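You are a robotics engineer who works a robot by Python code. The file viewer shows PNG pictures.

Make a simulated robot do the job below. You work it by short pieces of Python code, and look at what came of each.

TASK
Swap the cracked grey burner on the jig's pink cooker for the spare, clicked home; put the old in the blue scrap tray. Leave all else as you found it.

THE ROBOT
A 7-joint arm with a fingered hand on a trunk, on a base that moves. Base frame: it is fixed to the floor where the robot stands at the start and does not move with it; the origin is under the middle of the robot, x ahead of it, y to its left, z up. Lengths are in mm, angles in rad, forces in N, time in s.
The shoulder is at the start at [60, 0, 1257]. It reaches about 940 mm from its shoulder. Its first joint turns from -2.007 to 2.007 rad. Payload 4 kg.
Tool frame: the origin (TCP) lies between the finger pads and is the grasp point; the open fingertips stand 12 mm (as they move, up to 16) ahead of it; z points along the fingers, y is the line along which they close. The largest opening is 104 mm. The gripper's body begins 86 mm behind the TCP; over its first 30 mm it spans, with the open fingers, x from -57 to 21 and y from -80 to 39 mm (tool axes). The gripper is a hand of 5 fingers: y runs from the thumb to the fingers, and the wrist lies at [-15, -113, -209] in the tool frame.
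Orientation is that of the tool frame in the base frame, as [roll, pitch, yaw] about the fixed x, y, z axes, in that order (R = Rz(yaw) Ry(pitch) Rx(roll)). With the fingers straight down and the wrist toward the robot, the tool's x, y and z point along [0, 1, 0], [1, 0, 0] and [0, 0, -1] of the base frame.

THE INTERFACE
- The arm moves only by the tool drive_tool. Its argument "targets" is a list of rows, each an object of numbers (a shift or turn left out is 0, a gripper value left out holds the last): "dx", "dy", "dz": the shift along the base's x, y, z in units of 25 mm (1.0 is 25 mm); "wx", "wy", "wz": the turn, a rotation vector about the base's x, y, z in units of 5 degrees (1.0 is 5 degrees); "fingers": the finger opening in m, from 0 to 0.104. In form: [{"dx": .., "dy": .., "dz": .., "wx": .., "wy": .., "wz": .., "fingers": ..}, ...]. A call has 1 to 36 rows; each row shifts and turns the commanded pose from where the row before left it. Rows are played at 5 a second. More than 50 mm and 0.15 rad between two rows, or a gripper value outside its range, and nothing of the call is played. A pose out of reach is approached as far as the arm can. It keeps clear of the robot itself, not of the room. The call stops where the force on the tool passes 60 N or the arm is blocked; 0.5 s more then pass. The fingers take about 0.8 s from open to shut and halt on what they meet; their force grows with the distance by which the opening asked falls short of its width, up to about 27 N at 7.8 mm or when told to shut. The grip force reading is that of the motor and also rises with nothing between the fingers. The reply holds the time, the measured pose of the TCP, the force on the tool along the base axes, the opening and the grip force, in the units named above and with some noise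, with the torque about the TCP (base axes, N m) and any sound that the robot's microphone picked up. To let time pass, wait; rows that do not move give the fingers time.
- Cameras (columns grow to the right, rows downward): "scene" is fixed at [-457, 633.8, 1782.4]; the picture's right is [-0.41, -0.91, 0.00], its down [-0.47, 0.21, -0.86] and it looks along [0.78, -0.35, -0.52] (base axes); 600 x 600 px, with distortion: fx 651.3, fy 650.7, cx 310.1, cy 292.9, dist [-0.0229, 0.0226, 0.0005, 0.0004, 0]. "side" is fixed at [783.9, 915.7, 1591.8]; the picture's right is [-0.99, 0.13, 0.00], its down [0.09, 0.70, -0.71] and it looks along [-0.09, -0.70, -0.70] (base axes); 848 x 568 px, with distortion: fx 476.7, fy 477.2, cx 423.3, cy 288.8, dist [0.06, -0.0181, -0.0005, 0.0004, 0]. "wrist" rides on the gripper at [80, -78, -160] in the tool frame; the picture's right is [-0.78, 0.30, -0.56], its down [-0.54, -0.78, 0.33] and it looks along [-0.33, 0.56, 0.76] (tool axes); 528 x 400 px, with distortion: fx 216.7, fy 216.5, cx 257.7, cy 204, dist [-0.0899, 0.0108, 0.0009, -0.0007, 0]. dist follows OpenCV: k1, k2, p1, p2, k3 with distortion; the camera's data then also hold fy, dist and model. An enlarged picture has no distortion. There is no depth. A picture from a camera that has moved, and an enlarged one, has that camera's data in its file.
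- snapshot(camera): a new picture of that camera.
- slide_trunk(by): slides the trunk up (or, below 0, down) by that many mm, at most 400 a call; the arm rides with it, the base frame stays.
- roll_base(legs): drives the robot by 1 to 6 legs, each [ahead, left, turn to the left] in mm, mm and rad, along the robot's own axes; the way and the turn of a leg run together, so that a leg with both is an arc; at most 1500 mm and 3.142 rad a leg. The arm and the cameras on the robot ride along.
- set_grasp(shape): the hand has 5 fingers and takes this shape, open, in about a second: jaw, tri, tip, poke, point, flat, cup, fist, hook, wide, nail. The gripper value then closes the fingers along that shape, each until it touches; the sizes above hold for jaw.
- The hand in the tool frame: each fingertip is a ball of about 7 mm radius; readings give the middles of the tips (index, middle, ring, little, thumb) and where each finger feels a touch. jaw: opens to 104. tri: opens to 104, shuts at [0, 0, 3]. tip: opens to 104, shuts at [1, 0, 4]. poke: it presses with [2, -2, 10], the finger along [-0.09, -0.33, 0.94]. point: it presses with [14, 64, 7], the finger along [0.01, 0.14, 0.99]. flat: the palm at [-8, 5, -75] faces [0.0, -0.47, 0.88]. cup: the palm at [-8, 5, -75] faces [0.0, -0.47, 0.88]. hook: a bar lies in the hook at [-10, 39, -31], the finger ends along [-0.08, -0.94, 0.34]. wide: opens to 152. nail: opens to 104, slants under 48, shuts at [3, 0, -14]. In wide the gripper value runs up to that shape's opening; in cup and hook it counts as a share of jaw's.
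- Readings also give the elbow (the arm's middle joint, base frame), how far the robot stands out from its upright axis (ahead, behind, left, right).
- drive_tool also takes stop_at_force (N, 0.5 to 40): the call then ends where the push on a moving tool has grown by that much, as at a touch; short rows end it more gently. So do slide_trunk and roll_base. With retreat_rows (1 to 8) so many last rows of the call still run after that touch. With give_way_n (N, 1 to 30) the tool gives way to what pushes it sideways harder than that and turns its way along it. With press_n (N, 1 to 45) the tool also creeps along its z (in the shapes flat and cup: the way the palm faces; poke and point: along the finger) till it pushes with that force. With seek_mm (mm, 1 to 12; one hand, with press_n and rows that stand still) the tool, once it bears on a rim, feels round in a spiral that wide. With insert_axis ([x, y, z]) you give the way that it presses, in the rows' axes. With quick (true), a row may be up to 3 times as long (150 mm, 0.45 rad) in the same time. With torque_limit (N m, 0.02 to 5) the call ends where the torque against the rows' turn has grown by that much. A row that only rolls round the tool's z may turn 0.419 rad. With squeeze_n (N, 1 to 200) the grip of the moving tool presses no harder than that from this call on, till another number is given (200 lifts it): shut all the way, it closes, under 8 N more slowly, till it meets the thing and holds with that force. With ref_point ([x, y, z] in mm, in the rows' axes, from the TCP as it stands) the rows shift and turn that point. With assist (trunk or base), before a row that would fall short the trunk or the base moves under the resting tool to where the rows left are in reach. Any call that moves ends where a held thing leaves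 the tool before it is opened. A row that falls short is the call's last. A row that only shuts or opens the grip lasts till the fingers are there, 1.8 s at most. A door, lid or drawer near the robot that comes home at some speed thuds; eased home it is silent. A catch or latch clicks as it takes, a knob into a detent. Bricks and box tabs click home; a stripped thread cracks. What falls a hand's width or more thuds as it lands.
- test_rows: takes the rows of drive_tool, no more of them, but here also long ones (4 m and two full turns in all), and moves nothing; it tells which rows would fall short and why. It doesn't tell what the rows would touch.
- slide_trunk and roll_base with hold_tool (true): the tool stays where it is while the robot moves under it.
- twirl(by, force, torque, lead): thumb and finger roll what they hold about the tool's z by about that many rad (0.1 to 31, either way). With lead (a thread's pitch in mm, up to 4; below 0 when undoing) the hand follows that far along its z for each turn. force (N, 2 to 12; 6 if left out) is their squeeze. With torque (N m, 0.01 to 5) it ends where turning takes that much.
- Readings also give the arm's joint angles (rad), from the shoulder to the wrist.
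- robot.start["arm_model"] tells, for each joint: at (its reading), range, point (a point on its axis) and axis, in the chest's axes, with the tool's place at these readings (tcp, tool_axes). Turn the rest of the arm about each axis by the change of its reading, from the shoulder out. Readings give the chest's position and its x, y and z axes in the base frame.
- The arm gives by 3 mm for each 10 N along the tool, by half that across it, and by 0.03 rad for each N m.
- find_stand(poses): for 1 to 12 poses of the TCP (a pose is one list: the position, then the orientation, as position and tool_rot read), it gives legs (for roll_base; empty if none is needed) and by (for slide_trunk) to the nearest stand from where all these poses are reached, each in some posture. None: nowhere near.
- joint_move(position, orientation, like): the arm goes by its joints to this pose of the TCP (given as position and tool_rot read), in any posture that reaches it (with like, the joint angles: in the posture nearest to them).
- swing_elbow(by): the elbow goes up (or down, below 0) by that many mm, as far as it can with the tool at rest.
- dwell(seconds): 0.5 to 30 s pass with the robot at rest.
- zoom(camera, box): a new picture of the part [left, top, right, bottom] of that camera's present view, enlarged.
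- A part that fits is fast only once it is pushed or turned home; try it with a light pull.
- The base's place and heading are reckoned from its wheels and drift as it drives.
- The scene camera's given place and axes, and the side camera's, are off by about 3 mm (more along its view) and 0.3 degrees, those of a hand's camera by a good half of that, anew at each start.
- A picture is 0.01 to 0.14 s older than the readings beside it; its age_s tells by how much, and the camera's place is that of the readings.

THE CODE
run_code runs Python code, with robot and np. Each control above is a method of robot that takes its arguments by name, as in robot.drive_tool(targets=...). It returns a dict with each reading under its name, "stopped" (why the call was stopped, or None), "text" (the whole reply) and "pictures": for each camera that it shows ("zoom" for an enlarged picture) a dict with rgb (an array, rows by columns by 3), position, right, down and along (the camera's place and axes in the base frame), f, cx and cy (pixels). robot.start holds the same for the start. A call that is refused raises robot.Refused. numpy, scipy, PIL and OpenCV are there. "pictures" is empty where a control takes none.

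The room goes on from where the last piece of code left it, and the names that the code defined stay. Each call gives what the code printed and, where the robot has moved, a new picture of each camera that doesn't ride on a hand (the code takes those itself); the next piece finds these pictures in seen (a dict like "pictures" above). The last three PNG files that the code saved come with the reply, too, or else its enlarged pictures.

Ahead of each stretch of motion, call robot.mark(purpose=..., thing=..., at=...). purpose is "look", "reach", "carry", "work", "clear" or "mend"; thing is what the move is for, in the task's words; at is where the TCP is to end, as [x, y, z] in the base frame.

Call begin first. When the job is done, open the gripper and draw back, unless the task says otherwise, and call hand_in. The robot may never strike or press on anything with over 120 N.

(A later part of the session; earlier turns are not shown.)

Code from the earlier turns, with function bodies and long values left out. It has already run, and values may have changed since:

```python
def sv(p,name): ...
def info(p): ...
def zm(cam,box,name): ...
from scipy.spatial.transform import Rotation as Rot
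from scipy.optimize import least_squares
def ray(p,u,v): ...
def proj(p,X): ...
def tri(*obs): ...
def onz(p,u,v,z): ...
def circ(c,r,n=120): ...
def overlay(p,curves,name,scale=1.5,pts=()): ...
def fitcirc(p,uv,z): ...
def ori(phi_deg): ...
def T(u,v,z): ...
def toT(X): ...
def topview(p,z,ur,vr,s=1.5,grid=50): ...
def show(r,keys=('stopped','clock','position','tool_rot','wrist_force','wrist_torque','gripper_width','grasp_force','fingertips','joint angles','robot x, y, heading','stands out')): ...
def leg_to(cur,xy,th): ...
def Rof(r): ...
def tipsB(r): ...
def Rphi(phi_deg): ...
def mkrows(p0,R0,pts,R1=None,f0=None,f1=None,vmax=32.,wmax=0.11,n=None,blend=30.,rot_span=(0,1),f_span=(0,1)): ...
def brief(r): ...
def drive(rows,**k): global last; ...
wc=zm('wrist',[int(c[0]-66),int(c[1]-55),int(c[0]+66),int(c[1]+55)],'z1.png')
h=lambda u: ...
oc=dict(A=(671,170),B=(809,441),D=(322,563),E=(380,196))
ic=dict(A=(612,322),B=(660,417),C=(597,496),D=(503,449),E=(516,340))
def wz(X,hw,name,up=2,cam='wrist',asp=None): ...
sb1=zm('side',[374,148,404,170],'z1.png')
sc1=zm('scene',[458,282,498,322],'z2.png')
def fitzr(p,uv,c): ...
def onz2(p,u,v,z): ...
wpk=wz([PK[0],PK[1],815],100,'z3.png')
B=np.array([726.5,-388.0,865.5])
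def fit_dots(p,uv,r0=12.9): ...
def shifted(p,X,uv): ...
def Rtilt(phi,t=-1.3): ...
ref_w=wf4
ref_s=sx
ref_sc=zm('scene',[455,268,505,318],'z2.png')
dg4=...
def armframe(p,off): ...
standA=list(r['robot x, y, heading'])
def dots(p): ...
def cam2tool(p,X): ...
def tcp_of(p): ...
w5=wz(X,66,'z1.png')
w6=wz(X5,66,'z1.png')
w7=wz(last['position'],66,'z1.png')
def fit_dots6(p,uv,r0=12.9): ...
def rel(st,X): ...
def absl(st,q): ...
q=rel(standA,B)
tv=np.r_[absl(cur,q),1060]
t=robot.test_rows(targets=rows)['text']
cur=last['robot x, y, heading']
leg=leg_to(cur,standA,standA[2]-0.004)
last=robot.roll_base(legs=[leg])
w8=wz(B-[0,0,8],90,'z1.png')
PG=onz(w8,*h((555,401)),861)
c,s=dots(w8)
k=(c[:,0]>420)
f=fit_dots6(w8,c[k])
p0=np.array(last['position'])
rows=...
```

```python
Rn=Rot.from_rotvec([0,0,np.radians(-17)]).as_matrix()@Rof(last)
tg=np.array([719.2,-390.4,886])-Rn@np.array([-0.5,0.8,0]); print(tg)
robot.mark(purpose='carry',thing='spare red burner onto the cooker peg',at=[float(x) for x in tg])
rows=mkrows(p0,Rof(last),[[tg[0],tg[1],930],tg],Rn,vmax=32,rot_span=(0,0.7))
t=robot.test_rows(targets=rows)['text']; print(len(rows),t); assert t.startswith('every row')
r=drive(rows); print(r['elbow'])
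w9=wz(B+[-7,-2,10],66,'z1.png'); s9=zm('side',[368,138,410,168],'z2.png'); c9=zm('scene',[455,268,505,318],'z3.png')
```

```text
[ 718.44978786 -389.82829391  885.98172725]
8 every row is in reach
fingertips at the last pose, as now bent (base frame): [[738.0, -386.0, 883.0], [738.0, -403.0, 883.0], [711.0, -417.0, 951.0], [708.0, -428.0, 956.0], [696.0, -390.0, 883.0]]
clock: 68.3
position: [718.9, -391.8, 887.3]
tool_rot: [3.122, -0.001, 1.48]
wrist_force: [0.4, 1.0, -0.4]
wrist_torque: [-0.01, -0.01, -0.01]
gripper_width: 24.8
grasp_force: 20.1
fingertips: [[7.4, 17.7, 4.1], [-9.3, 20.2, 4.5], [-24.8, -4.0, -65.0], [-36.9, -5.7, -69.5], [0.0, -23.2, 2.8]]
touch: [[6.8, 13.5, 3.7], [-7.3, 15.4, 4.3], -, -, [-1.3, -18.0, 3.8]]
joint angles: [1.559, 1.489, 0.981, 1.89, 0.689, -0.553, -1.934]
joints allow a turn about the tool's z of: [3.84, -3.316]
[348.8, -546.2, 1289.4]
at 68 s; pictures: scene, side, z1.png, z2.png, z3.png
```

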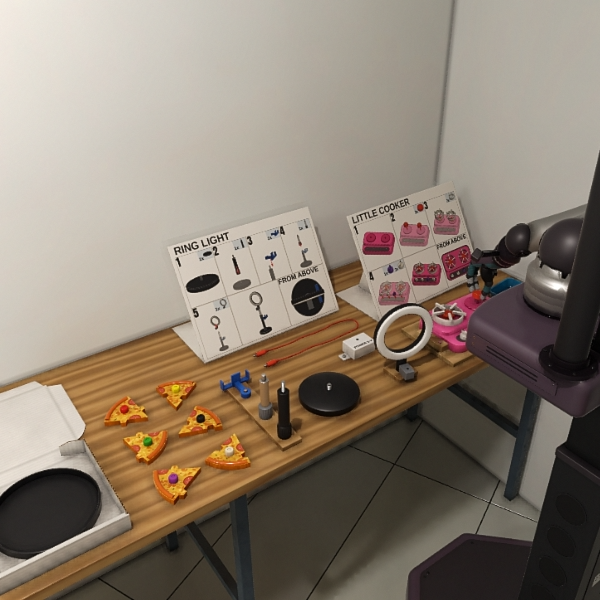

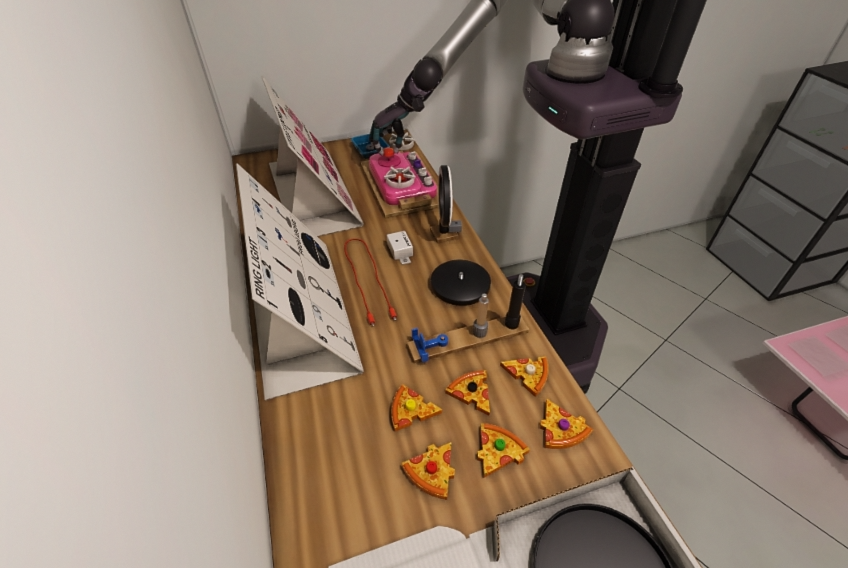

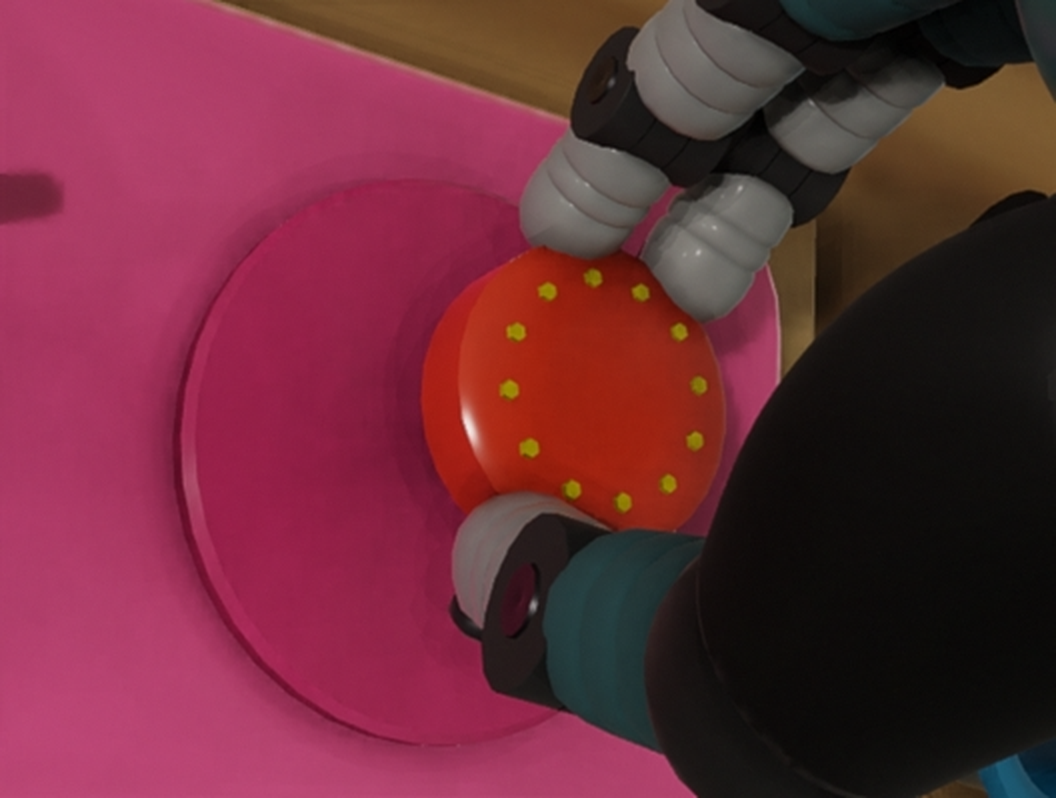

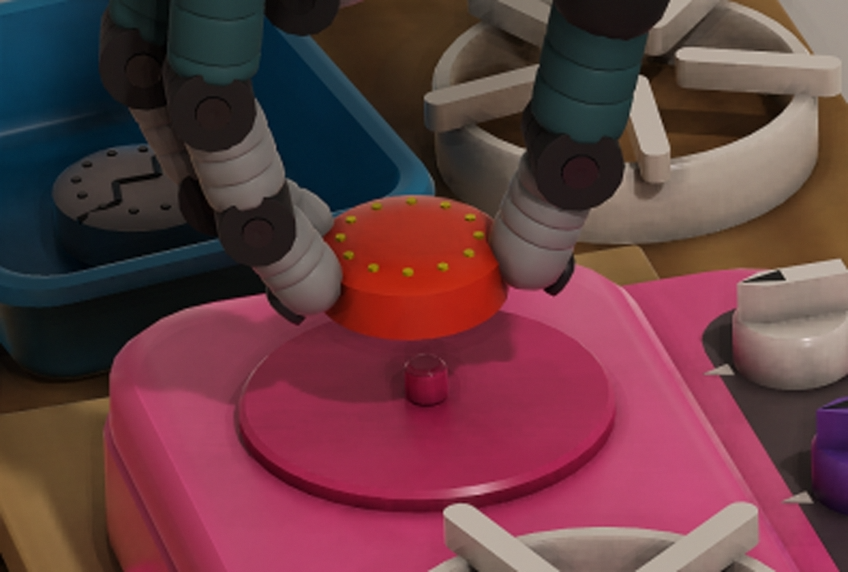

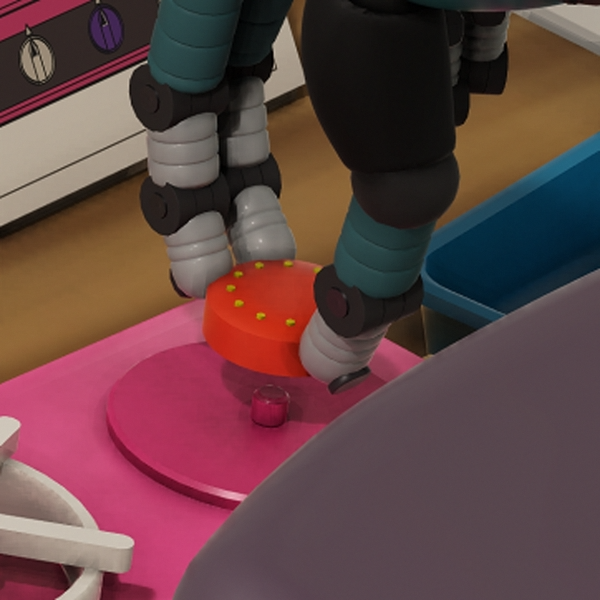

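```python
def ring_on_z(p,uv,z,r0=12.9):
    P=np.array([onz2(p,u,v,z) for u,v in uv])[:,:2]
    r=least_squares(lambda q:np.hypot(*(P-q).T)-r0,P.mean(0)); return np.r_[r.x,z]
g_side=[(358,239),(357,257),(376,272),(407,280),(473,269),(491,253),(491,235),(472,220),(441,212),(376,223)]
g_scn=[(275,223),(244,230),(227,245),(229,264),(283,294),(320,297),(352,291),(369,275),(367,256),(313,226)]
Zs=854.8
Gs=ring_on_z(sb1,g_side,Zs); Gc=ring_on_z(sc1,g_scn,Zs); print(Gs,Gc)
def fixed_offset(ps,us,pc,uc):
    def res(q):
        a=np.array([onz2(ps,u,v,Zs+q[2]) for u,v in us])[:,:2]-Gs[:2]-q[:2]; b=np.array([onz2(pc,u,v,Zs+q[2]) for u,v in uc])[:,:2]-Gc[:2]-q[:2]
        return np.r_[np.hypot(*a.T)-12.9,np.hypot(*b.T)-12.9]
    z0=[least_squares(res,[0,0,z]) for z in (0,10,20)]; r=min(z0,key=lambda r:r.cost); return r.x.round(2),np.abs(r.fun).max().round(2)
def ydots(p,box):
    c,s=dots(p); k=(c[:,0]>box[0])&(c[:,0]<box[2])&(c[:,1]>box[1])&(c[:,1]<box[3]); return c[k]
us=ydots(s9,(320,180,510,300)); uc=ydots(c9,(200,250,312,340)); print(len(us),len(uc))
print('spare rel. seat (fixed cams)',fixed_offset(s9,us,c9,uc))
print('grey ref',fixed_offset(ref_s,[(357,240),(356,258),(375,273),(406,281),(473,270),(491,254),(490,236),(472,221),(441,213),(375,224)],ref_sc,[(273,275),(247,281),(233,293),(234,308),(278,331),(308,333),(333,327),(346,301)]))
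def wrist_offset(p,dts,edge):
    X=fit_dots6(p,dts)[0]
    def res(q):
        P=np.array([onz2(p,u,v,q[2]) for u,v in edge]); return np.hypot(P[:,0]-q[0],P[:,1]-q[1])-35.7
    r=least_squares(res,[X[0],X[1],851]); return X,r.x.round(2),fitcirc(p,edge,850.5),np.abs(r.fun).max().round(2)
print('wrist now',wrist_offset(w9,dots(w9)[0],[h(u) for u in [(175,450),(190,350),(240,258),(330,192),(410,178),(480,188),(192,555),(250,660),(340,728),(440,746),(520,731)]]))
print('wrist ref',wrist_offset(ref_w,np.array([h(u) for u in dg4]),[h(u) for u in [(174,430),(190,325),(243,238),(330,173),(420,159),(490,174),(190,530),(250,635),(340,702),(440,722),(510,711)]]))
```

```text
[ 722.98719191 -394.77236276  854.8       ] [ 725.08647788 -399.85206323  854.8       ]
12 7
spare rel. seat (fixed cams) (array([ 1.4 , -1.7 , 20.86]), np.float64(0.37))
grey ref (array([-0.92, -0.27, 19.39]), np.float64(0.47))
wrist now (array([ 719.61, -393.24,  886.44]), array([ 717.65, -390.54,  853.95]), (array([ 718.9, -392.1,   36.4]), np.float64(0.34)), np.float64(0.36))
wrist ref (array([ 726.69, -388.51,  886.13]), array([ 726.59, -387.28,  854.88]), (array([ 728.8, -388.7,   36.5]), np.float64(0.57)), np.float64(0.55))
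at 68 s; pictures: none, as the robot has not moved
```

```python
r=drive(mkrows([0,0,0],np.eye(3),[[-1.3,1.75,-11.5]],n=3)+[dict()])
s9=zm('side',[368,138,410,168],'z2.png'); c9=zm('scene',[455,268,505,318],'z3.png')
us=ydots(s9,(320,180,530,350)); uc=ydots(c9,(200,250,312,390)); print(len(us),len(uc))
print('spare rel. seat (fixed cams)',fixed_offset(s9,us,c9,uc))
```

```text
clock: 69.5
position: [717.5, -389.7, 873.0]
tool_rot: [3.123, -0.002, 1.48]
wrist_force: [0.7, 0.6, 0.8]
wrist_torque: [-0.02, 0.0, 0.05]
gripper_width: 24.8
grasp_force: 20.7
fingertips: [[7.4, 17.7, 4.1], [-9.3, 20.2, 4.5], [-24.8, -4.0, -65.0], [-36.9, -5.7, -69.5], [0.0, -23.2, 2.8]]
touch: [[6.0, 14.1, 4.1], [-6.2, 15.2, 4.2], -, -, [-1.4, -18.0, 3.3]]
joint angles: [1.566, 1.532, 0.979, 1.88, 0.656, -0.565, -1.939]
joints allow a turn about the tool's z of: [1.745, -3.316]
12 8
spare rel. seat (fixed cams) (array([-0.57, -0.1 ,  8.49]), np.float64(0.43))
at 69 s; pictures: scene, side, z2.png, z3.png
```

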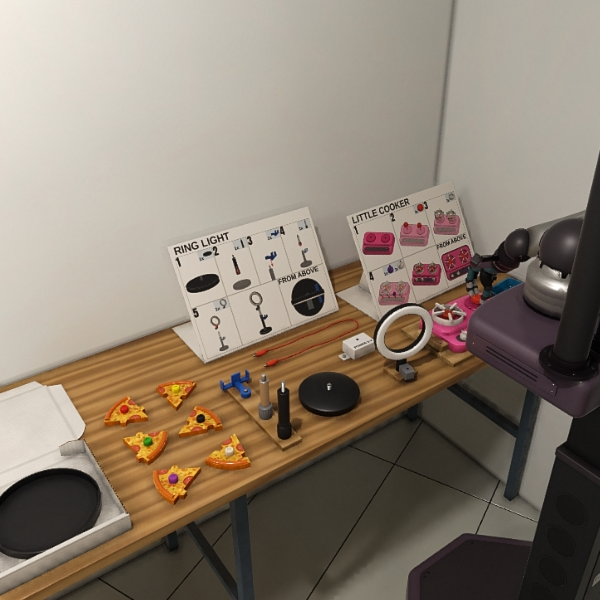

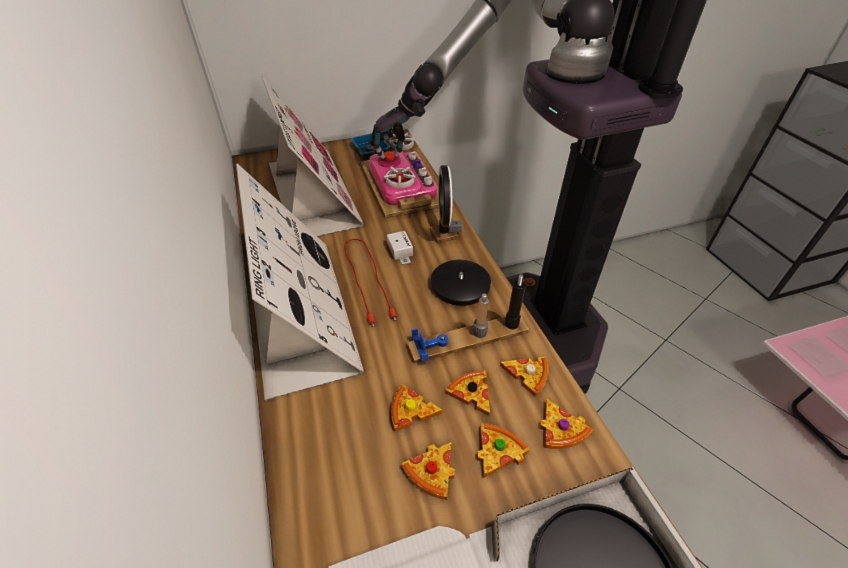

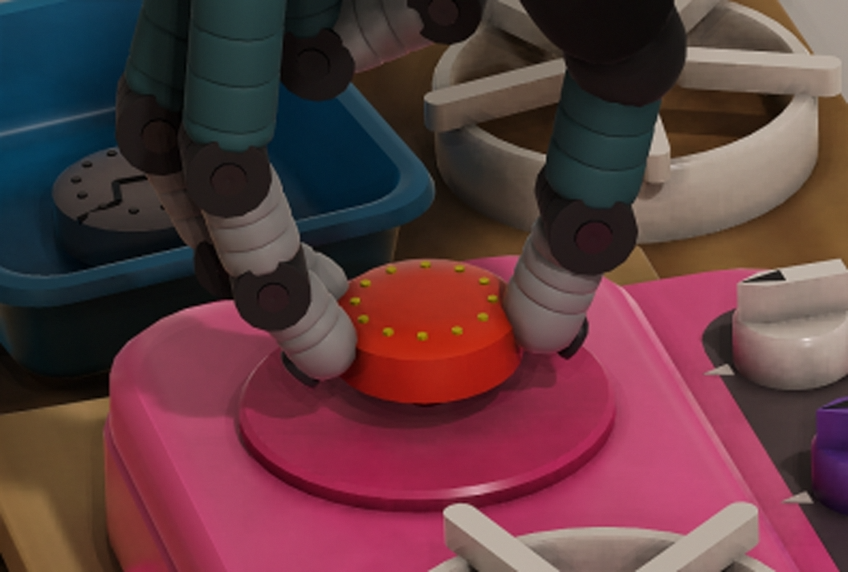

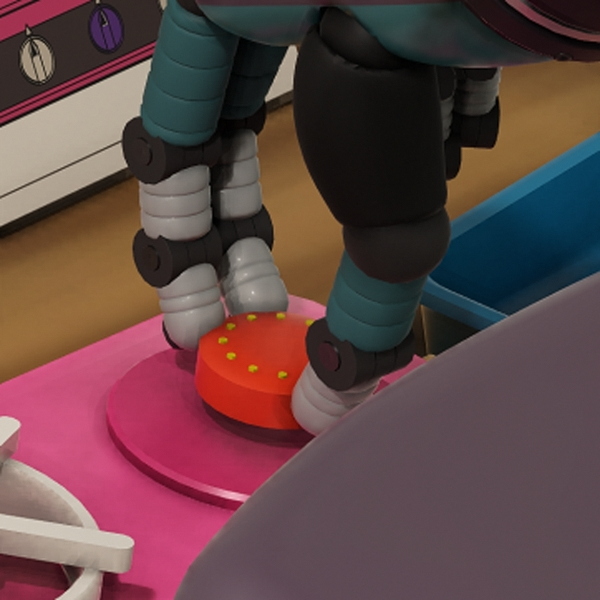

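```python
robot.mark(purpose='work',thing='spare red burner, pressed home',at=[718,-389.7,864])
r=drive([dict(dx=0.5/25,dz=-1/25)]+[dict(dz=-1.2/25)]*11,stop_at_force=14)
s9=zm('side',[368,138,410,168],'z2.png'); c9=zm('scene',[455,268,505,318],'z3.png')
us=ydots(s9,(320,180,530,400)); uc=ydots(c9,(200,250,312,430)); print(len(us),len(uc))
print('spare rel. seat (fixed cams)',fixed_offset(s9,us,c9,uc))
```

```text
clock: 72.2
position: [718.0, -388.9, 866.4]
tool_rot: [3.122, -0.002, 1.48]
wrist_force: [-1.8, 0.3, 12.2]
wrist_torque: [0.06, 0.2, 0.03]
gripper_width: 24.9
grasp_force: 19.6
fingertips: [[7.4, 17.7, 4.1], [-9.3, 20.2, 4.5], [-24.8, -4.0, -65.0], [-36.9, -5.7, -69.5], [-1.5, -22.8, 3.2]]
touch: [[5.9, 13.4, 4.0], [-6.9, 15.6, 3.9], -, -, [0.0, -20.8, 5.2]]
joint angles: [1.559, 1.552, 0.967, 1.862, 0.632, -0.562, -1.932]
joints allow a turn about the tool's z of: [1.396, -3.316]
heard: snap
12 8
spare rel. seat (fixed cams) (array([-0.01,  0.13,  0.05]), np.float64(0.24))
at 72 s; pictures: scene, side, z2.png, z3.png
```

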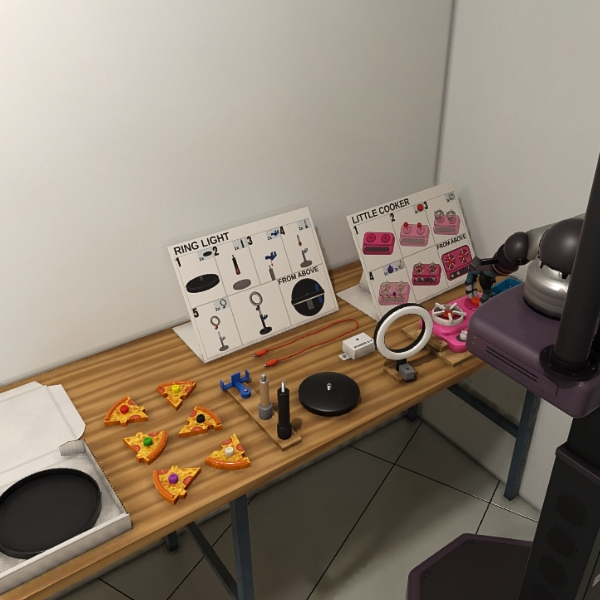

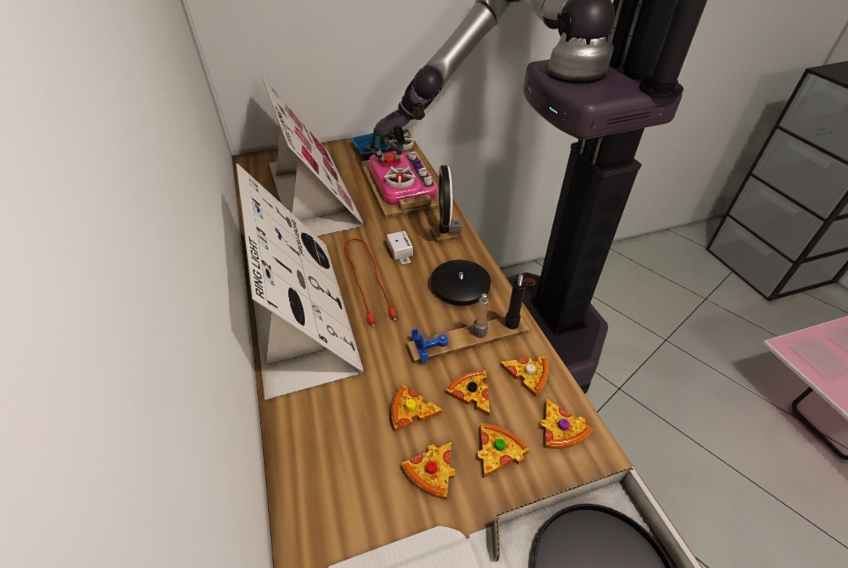

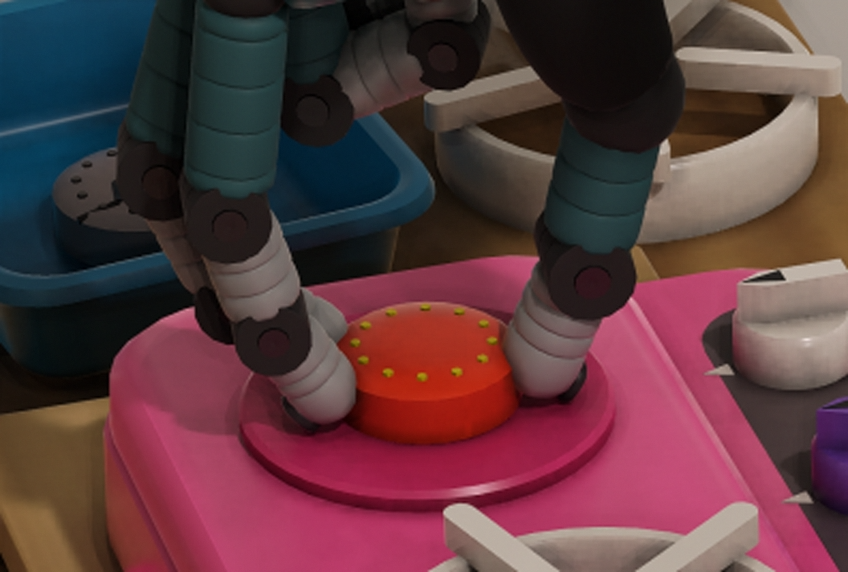

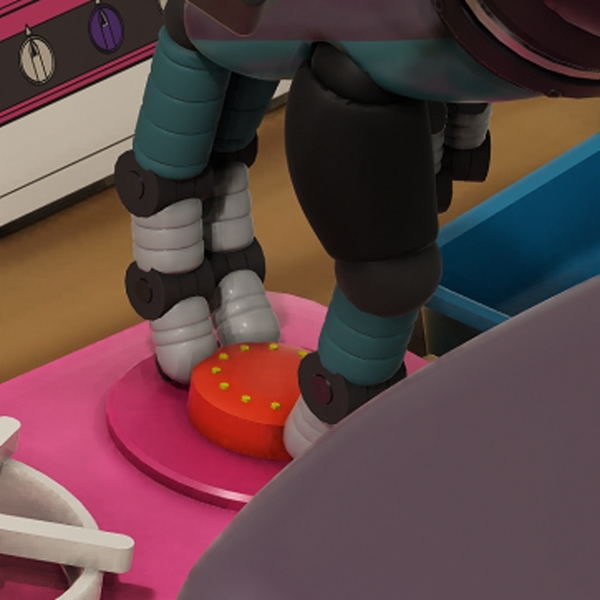

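```python
robot.mark(purpose='work',thing='spare red burner, light pull to check it',at=[718,-389.5,867])
r=drive([dict(dz=1.6/25),dict(dz=1.6/25),dict(dz=1.2/25),dict(),dict(),dict()])
s9=zm('side',[368,138,410,168],'z2.png'); c9=zm('scene',[455,268,505,318],'z3.png')
us=ydots(s9,(320,180,530,400)); uc=ydots(c9,(200,250,312,430)); print(len(us),len(uc))
print('spare rel. seat (fixed cams)',fixed_offset(s9,us,c9,uc))
```

```text
clock: 73.4
position: [718.0, -389.0, 866.6]
tool_rot: [3.122, -0.001, 1.48]
wrist_force: [-0.9, -0.4, 4.4]
mean force: [-0.73, 1.17, 4.31]
wrist_torque: [0.02, 0.04, -0.01]
gripper_width: 24.8
grasp_force: 20.6
fingertips: [[7.4, 17.7, 4.1], [-9.3, 20.2, 4.5], [-24.8, -4.0, -65.0], [-36.9, -5.7, -69.5], [-1.5, -22.8, 3.2]]
touch: [[6.2, 14.3, 4.9], [-7.2, 15.6, 4.2], -, -, [-0.3, -19.0, 2.3]]
joint angles: [1.56, 1.55, 0.967, 1.864, 0.63, -0.56, -1.929]
joints allow a turn about the tool's z of: [1.396, -3.316]
12 8
spare rel. seat (fixed cams) (array([0.  , 0.11, 0.04]), np.float64(0.22))
at 73 s; pictures: scene, side, z2.png, z3.png
```

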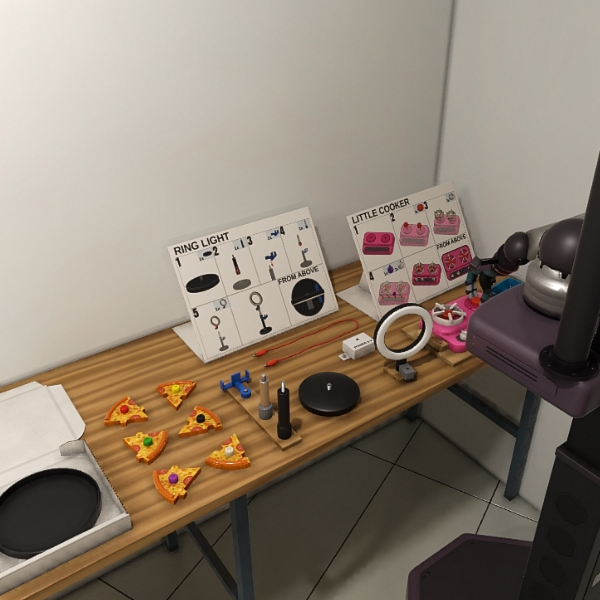

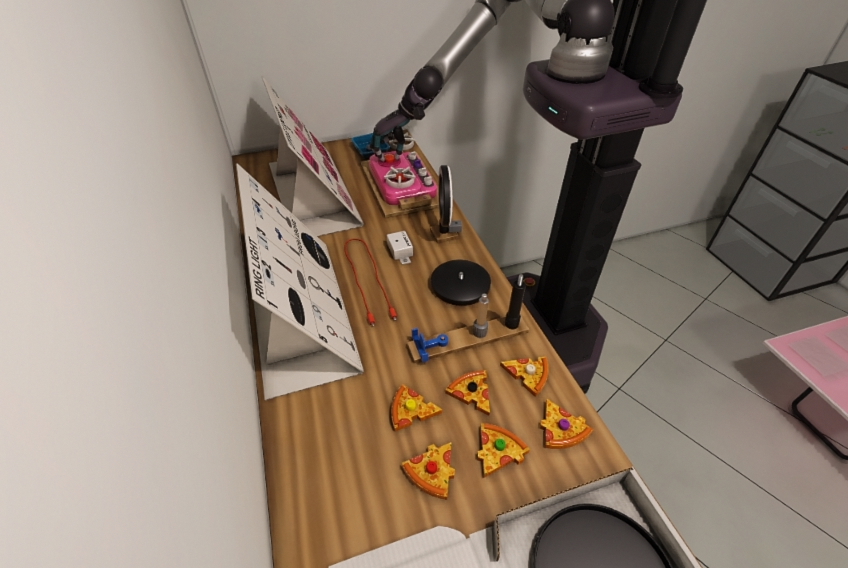

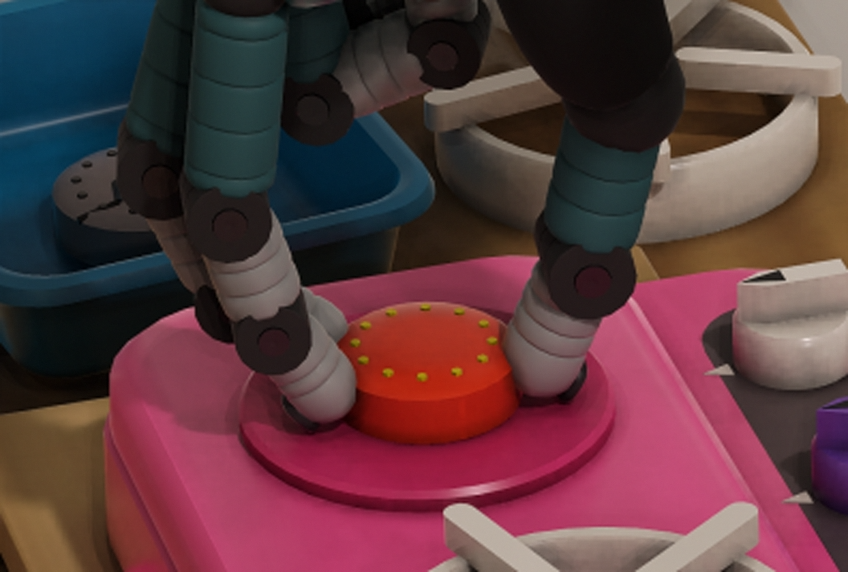

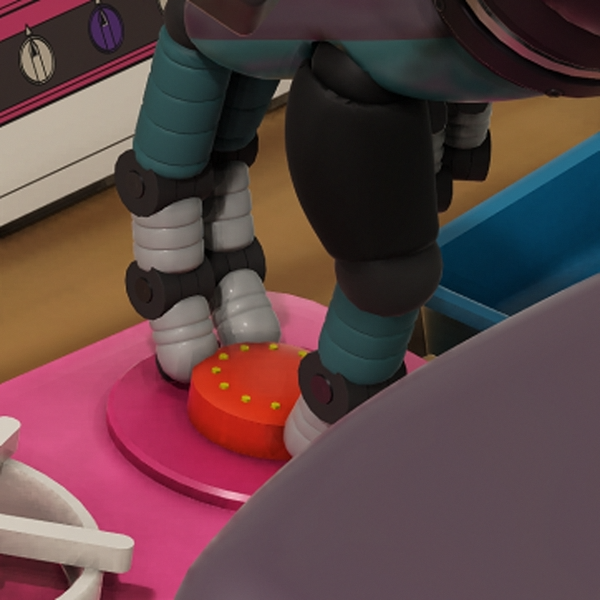

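```python
r=drive([dict(dz=1.4/25),dict(dz=1.4/25),dict(dz=1.1/25),dict(),dict(),dict()])
s9=zm('side',[368,138,410,168],'z2.png'); c9=zm('scene',[455,268,505,318],'z3.png')
us=ydots(s9,(320,180,530,400)); uc=ydots(c9,(200,250,312,430)); print(len(us),len(uc))
print('spare rel. seat (fixed cams)',fixed_offset(s9,us,c9,uc))
```

```text
clock: 74.9
position: [717.8, -390.7, 868.3]
tool_rot: [3.123, -0.002, 1.48]
wrist_force: [0.4, 1.2, -4.6]
mean force: [0.55, 0.72, -4.2]
wrist_torque: [0.0, -0.04, -0.02]
gripper_width: 24.6
grasp_force: 19.9
fingertips: [[7.4, 17.7, 4.1], [-9.3, 20.2, 4.5], [-24.8, -4.0, -65.0], [-36.9, -5.7, -69.5], [0.0, -23.5, 3.0]]
touch: [[5.8, 14.0, 4.3], [-7.1, 15.7, 3.3], -, -, [-0.6, -18.5, 2.8]]
joint angles: [1.562, 1.545, 0.967, 1.869, 0.632, -0.56, -1.925]
joints allow a turn about the tool's z of: [1.571, -3.316]
12 7
spare rel. seat (fixed cams) (array([-0.01,  0.09,  0.07]), np.float64(0.22))
at 75 s; pictures: scene, side, z2.png, z3.png
```

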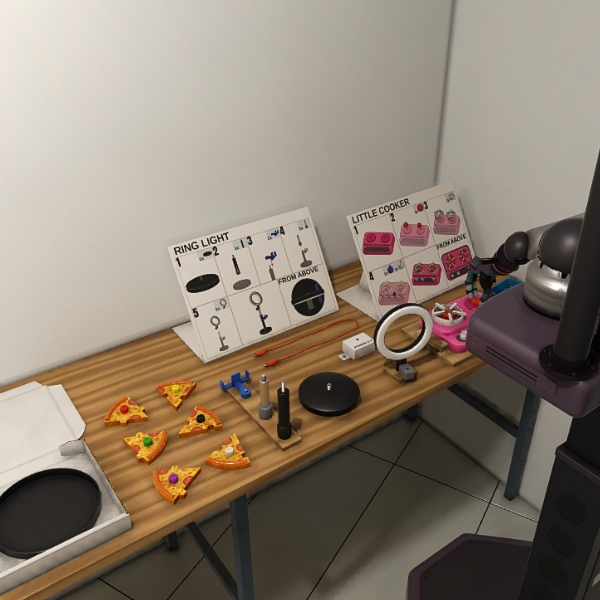

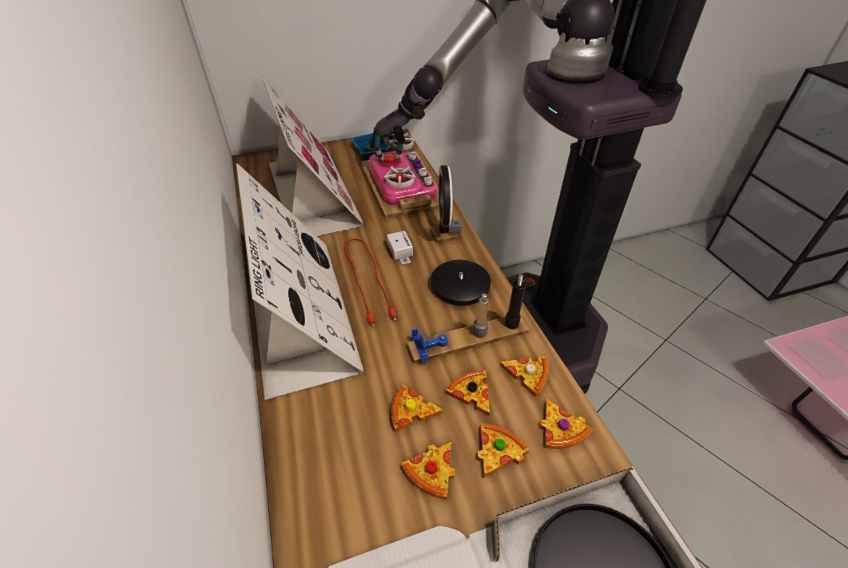

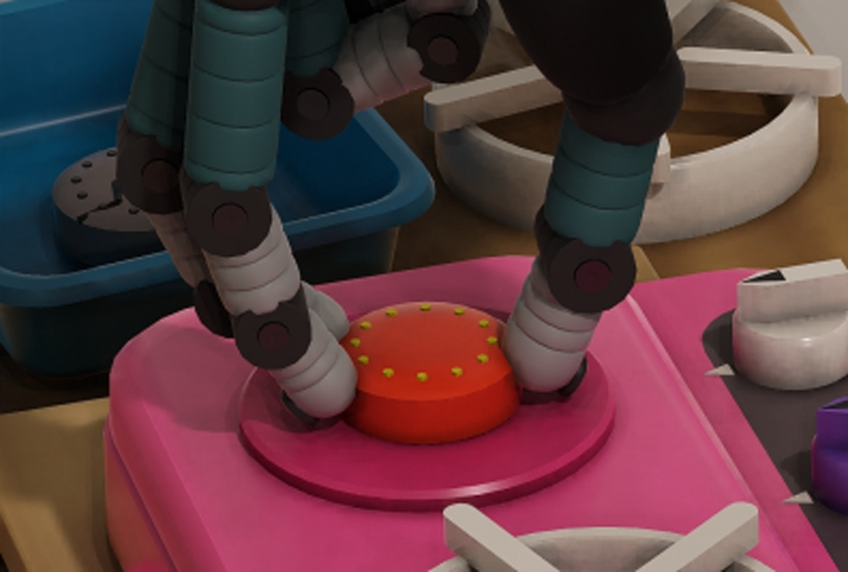

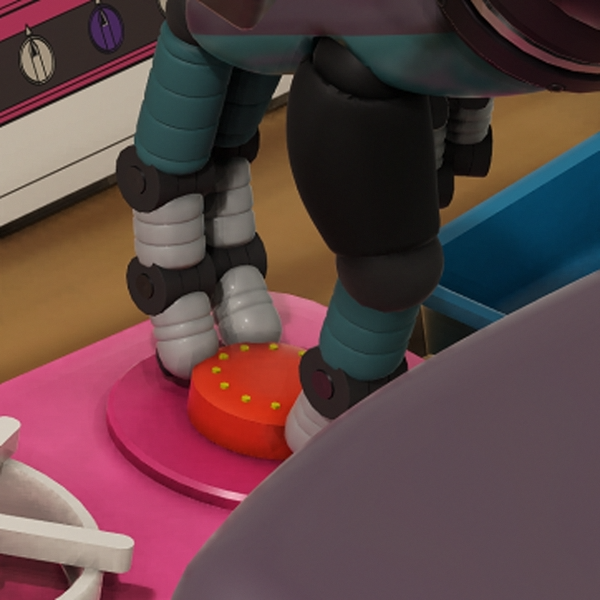

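```python
robot.mark(purpose='clear',thing='spare red burner',at=[718,-390,900])
r=drive([dict(dz=-0.8/25,fingers=0.038),dict(fingers=0.05)])
PK2=np.array([666.0,-582.0,0]); p0=np.array([718.0,-390.,869.])
rowsA=mkrows(p0,Rof(last),[[p0[0],p0[1],912],[PK2[0],PK2[1],905],[PK2[0],PK2[1],855]],Rphi(-48),f0=50,f1=100,blend=40,rot_span=(0.1,0.9),f_span=(0.12,0.7),wmax=0.13)
rowsB=mkrows([PK2[0],PK2[1],855],Rphi(-48),[[PK2[0],PK2[1],814]],n=2)
rowsC=mkrows([PK2[0],PK2[1],814],Rphi(-48),[[PK2[0],PK2[1],912],[718,-390,915],[718,-390,864]],Rphi(14),blend=40,rot_span=(0.15,0.85),wmax=0.148,n=17)
print(len(rowsA),len(rowsC)); print(robot.test_rows(targets=rowsA+rowsB+rowsC)['text'])
```

```text
clock: 76.8
position: [718.9, -390.1, 868.5]
tool_rot: [3.122, -0.002, 1.48]
wrist_force: [0.3, 0.3, 0.5]
wrist_torque: [0.01, 0.0, 0.02]
gripper_width: 49.3
grasp_force: 0.0
fingertips: [[9.0, 32.4, 3.8], [-8.9, 31.8, 3.8], [-24.4, -8.4, -55.4], [-36.3, -8.3, -62.6], [-0.3, -33.0, 3.1]]
joint angles: [1.559, 1.541, 0.967, 1.868, 0.635, -0.56, -1.925]
joints allow a turn about the tool's z of: [1.571, -3.316]
12 17
every row is in reach
fingertips at the last pose, as now bent (base frame): [[748.0, -375.0, 859.0], [752.0, -391.0, 859.0], [717.0, -416.0, 919.0], [719.0, -428.0, 925.0], [687.0, -399.0, 860.0]]
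at 77 s; pictures: scene, side
```

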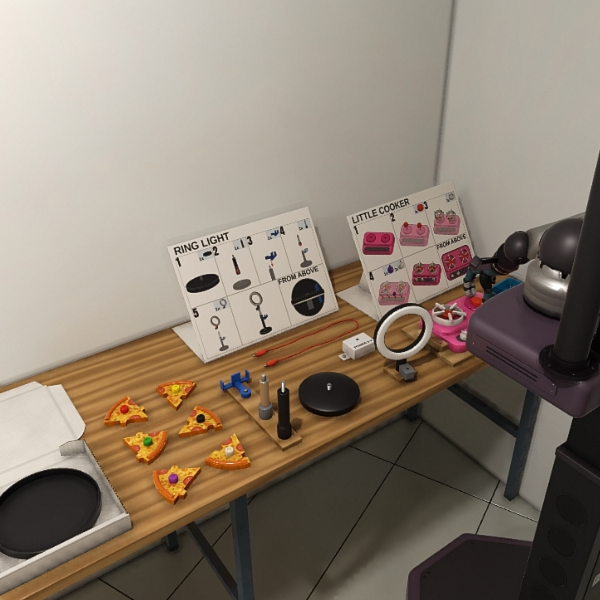

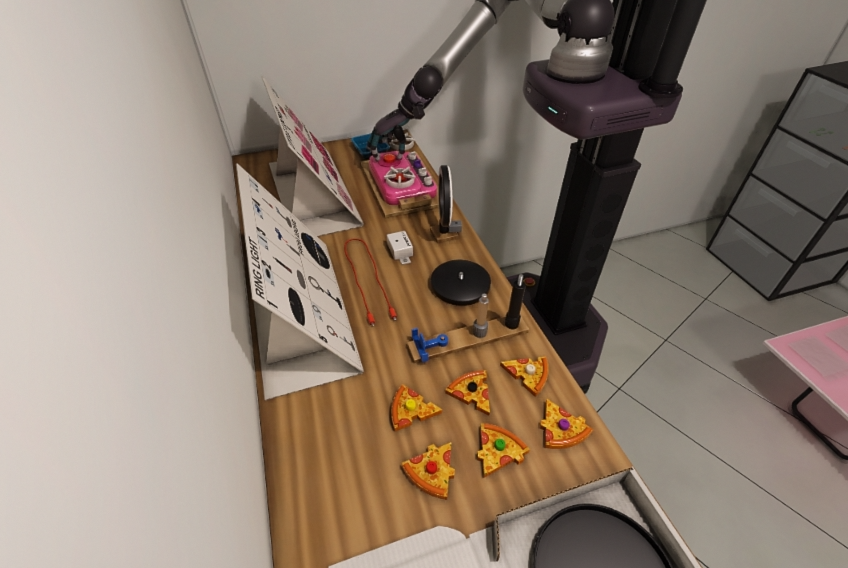

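```python
def tidy(rows,f0):
    cur=f0; fin=rows[-1]['fingers']
    for q in rows:
        f=q['fingers']
        if abs(f-fin)<0.0035: f=fin
        if abs(f-cur)<0.0035: f=cur
        q['fingers']=cur=f
    return rows
robot.mark(purpose='reach',thing='white pan support',at=[666,-582,814])
r=drive(tidy(rowsA,0.05)); print(r['elbow'])
wp=wz([PK2[0],PK2[1],815],80,'z1.png'); sx=zm('side',[365,115,429,170],'z2.png')
```

```text
clock: 79.8
position: [666.8, -581.6, 853.2]
tool_rot: [-3.141, 0.002, 0.732]
wrist_force: [0.4, -0.3, 0.9]
wrist_torque: [-0.01, 0.0, 0.0]
gripper_width: 95.7
grasp_force: 0.1
fingertips: [[9.2, 56.7, 3.2], [-8.6, 57.5, 4.2], [-24.4, -8.4, -55.4], [-36.3, -8.3, -62.6], [0.8, -58.6, 1.8]]
joint angles: [1.728, 1.574, 0.986, 1.669, 0.7, -0.784, -1.616]
joints allow a turn about the tool's z of: [3.665, -3.142]
[291.7, -553.5, 1255.7]
at 80 s; pictures: scene, side, z1.png, z2.png
```

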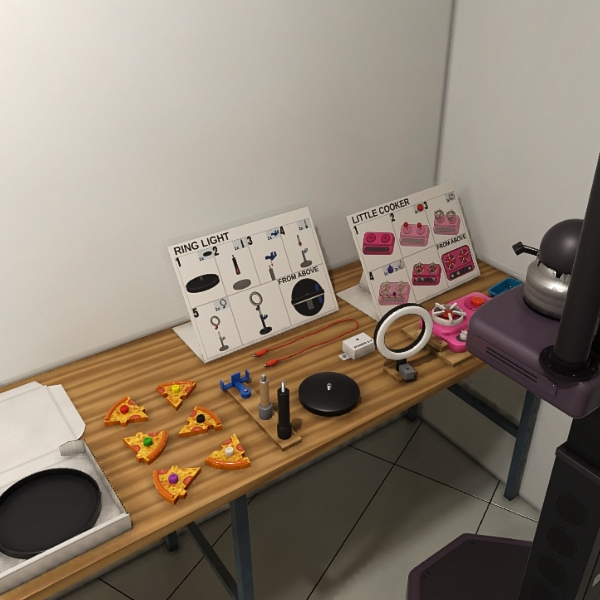

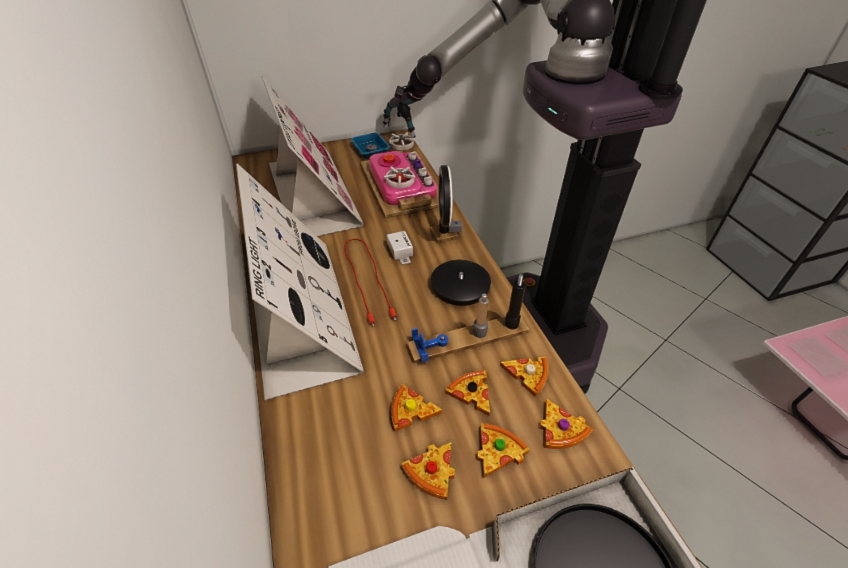

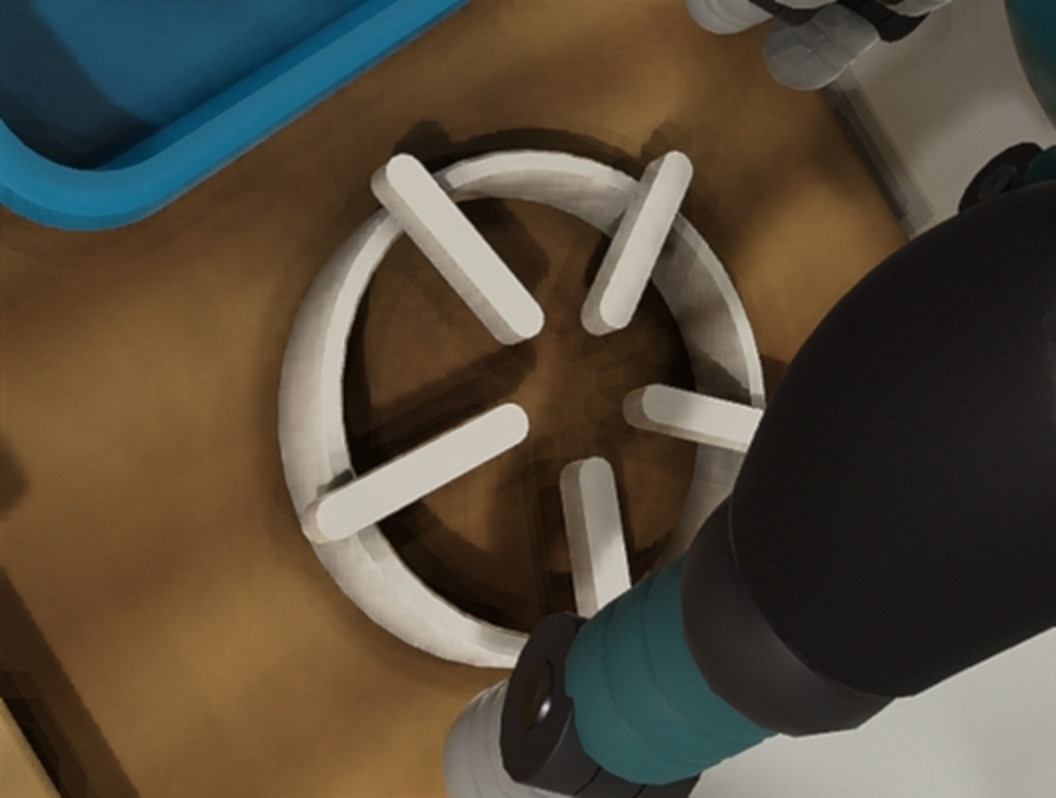

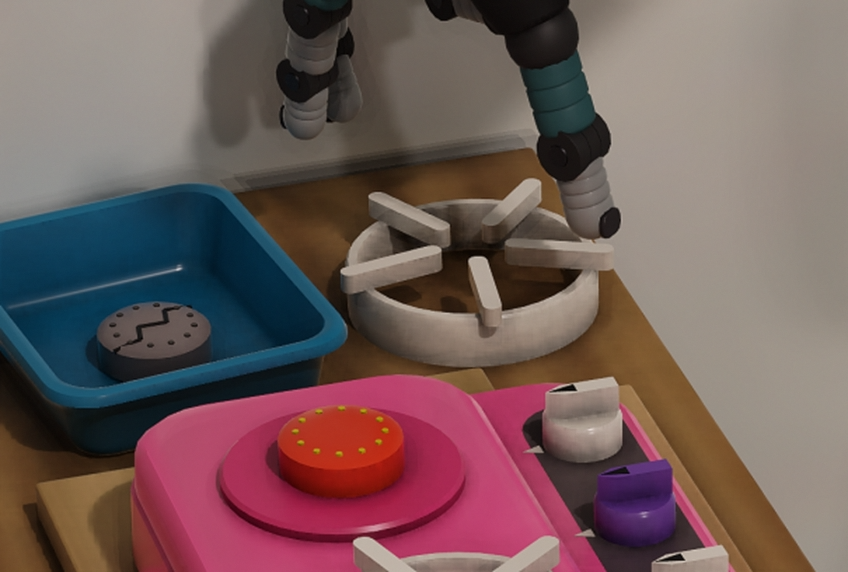

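```python
IDX=dict(A=0,B=-1,C=-2,D=-3,E=-4)
def fit_grate(p,outer,inner,x0,a0,free=False):
    ks=[(IDX[k],42.9) for k in outer]+[(IDX[k],13.85) for k in inner]; uv=np.array([h(u) for u in list(outer.values())+list(inner.values())])
    def res(q):
        M=np.array([[r*np.cos(q[3]+i*2*np.pi/5),r*np.sin(q[3]+i*2*np.pi/5),0] for i,r in ks])
        if free: M=M@Rot.from_rotvec([q[4],q[5],0]).as_matrix().T
        return (proj(p,M+q[:3])-uv).ravel()
    r=least_squares(res,[*x0,np.radians(a0)]+([0,0] if free else [])); return r.x[:3].round(2),np.degrees(r.x[3:]).round(1),np.abs(r.fun).max().round(2)
f1=fit_grate(wp,dict(A=(675,169),D=(337,520),E=(404,173)),dict(A=(615,310),B=(658,403),C=(595,475),D=(509,424),E=(524,319)),[666,-582,823],-50)
f0=fit_grate(wpk,dict(A=(634,179),D=(348,488),E=(398,170)),dict(A=(591,305),B=(630,388),C=(574,450),D=(501,402),E=(510,307)),[674,-580,823],-50)
fo=fit_grate(wd0:=wc,oc,ic,[727,-387,873],11)
print('now',f1,cam2tool(wp,f1[0]),tcp_of(wp)[0].round(1)); print('at release',f0,cam2tool(wpk,f0[0]),tcp_of(wpk)[0].round(1)); print('original',fo)
d=tcp_of(wp)[1]@(cam2tool(wp,f1[0])-cam2tool(wpk,f0[0])); print(d)
```

```text
now (array([ 664.44, -583.84,  824.77]), array([-50.7]), np.float64(0.96)) [-2.52 -1.36 28.92] [ 667.3 -583.2  853.7]
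at release (array([ 675.67, -579.75,  825.74]), array([-50.2]), np.float64(1.82)) [  1.92   0.74 -10.44] [ 673.7 -580.6  815.3]
original (array([ 727.9 , -387.21,  873.68]), array([11.9]), np.float64(1.51))
[ -4.7713096   -1.44428995 -39.35164568]
at 80 s; pictures: none, as the robot has not moved
```

```python
p0=np.array(last['position'])
rows=mkrows(p0,Rof(last),[p0+[d[0],d[1],-16],p0+[d[0],d[1],-39]],n=6,blend=10)
r=drive(rows+[dict()])
wq=wz([PK2[0],PK2[1],815],100,'z1.png')
assert abs(r['wrist_force'][2])<3
```

```text
clock: 81.4
position: [662.4, -584.1, 814.6]
tool_rot: [-3.141, 0.0, 0.732]
wrist_force: [1.0, 0.5, 0.0]
wrist_torque: [-0.02, 0.01, 0.02]
gripper_width: 95.7
grasp_force: 0.0
fingertips: [[9.2, 56.7, 3.2], [-8.6, 57.5, 4.2], [-24.4, -8.4, -55.4], [-36.3, -8.3, -62.6], [0.8, -58.6, 1.8]]
joint angles: [1.724, 1.653, 0.946, 1.614, 0.611, -0.756, -1.583]
joints allow a turn about the tool's z of: [2.269, -2.967]
at 81 s; pictures: scene, side, z1.png
```

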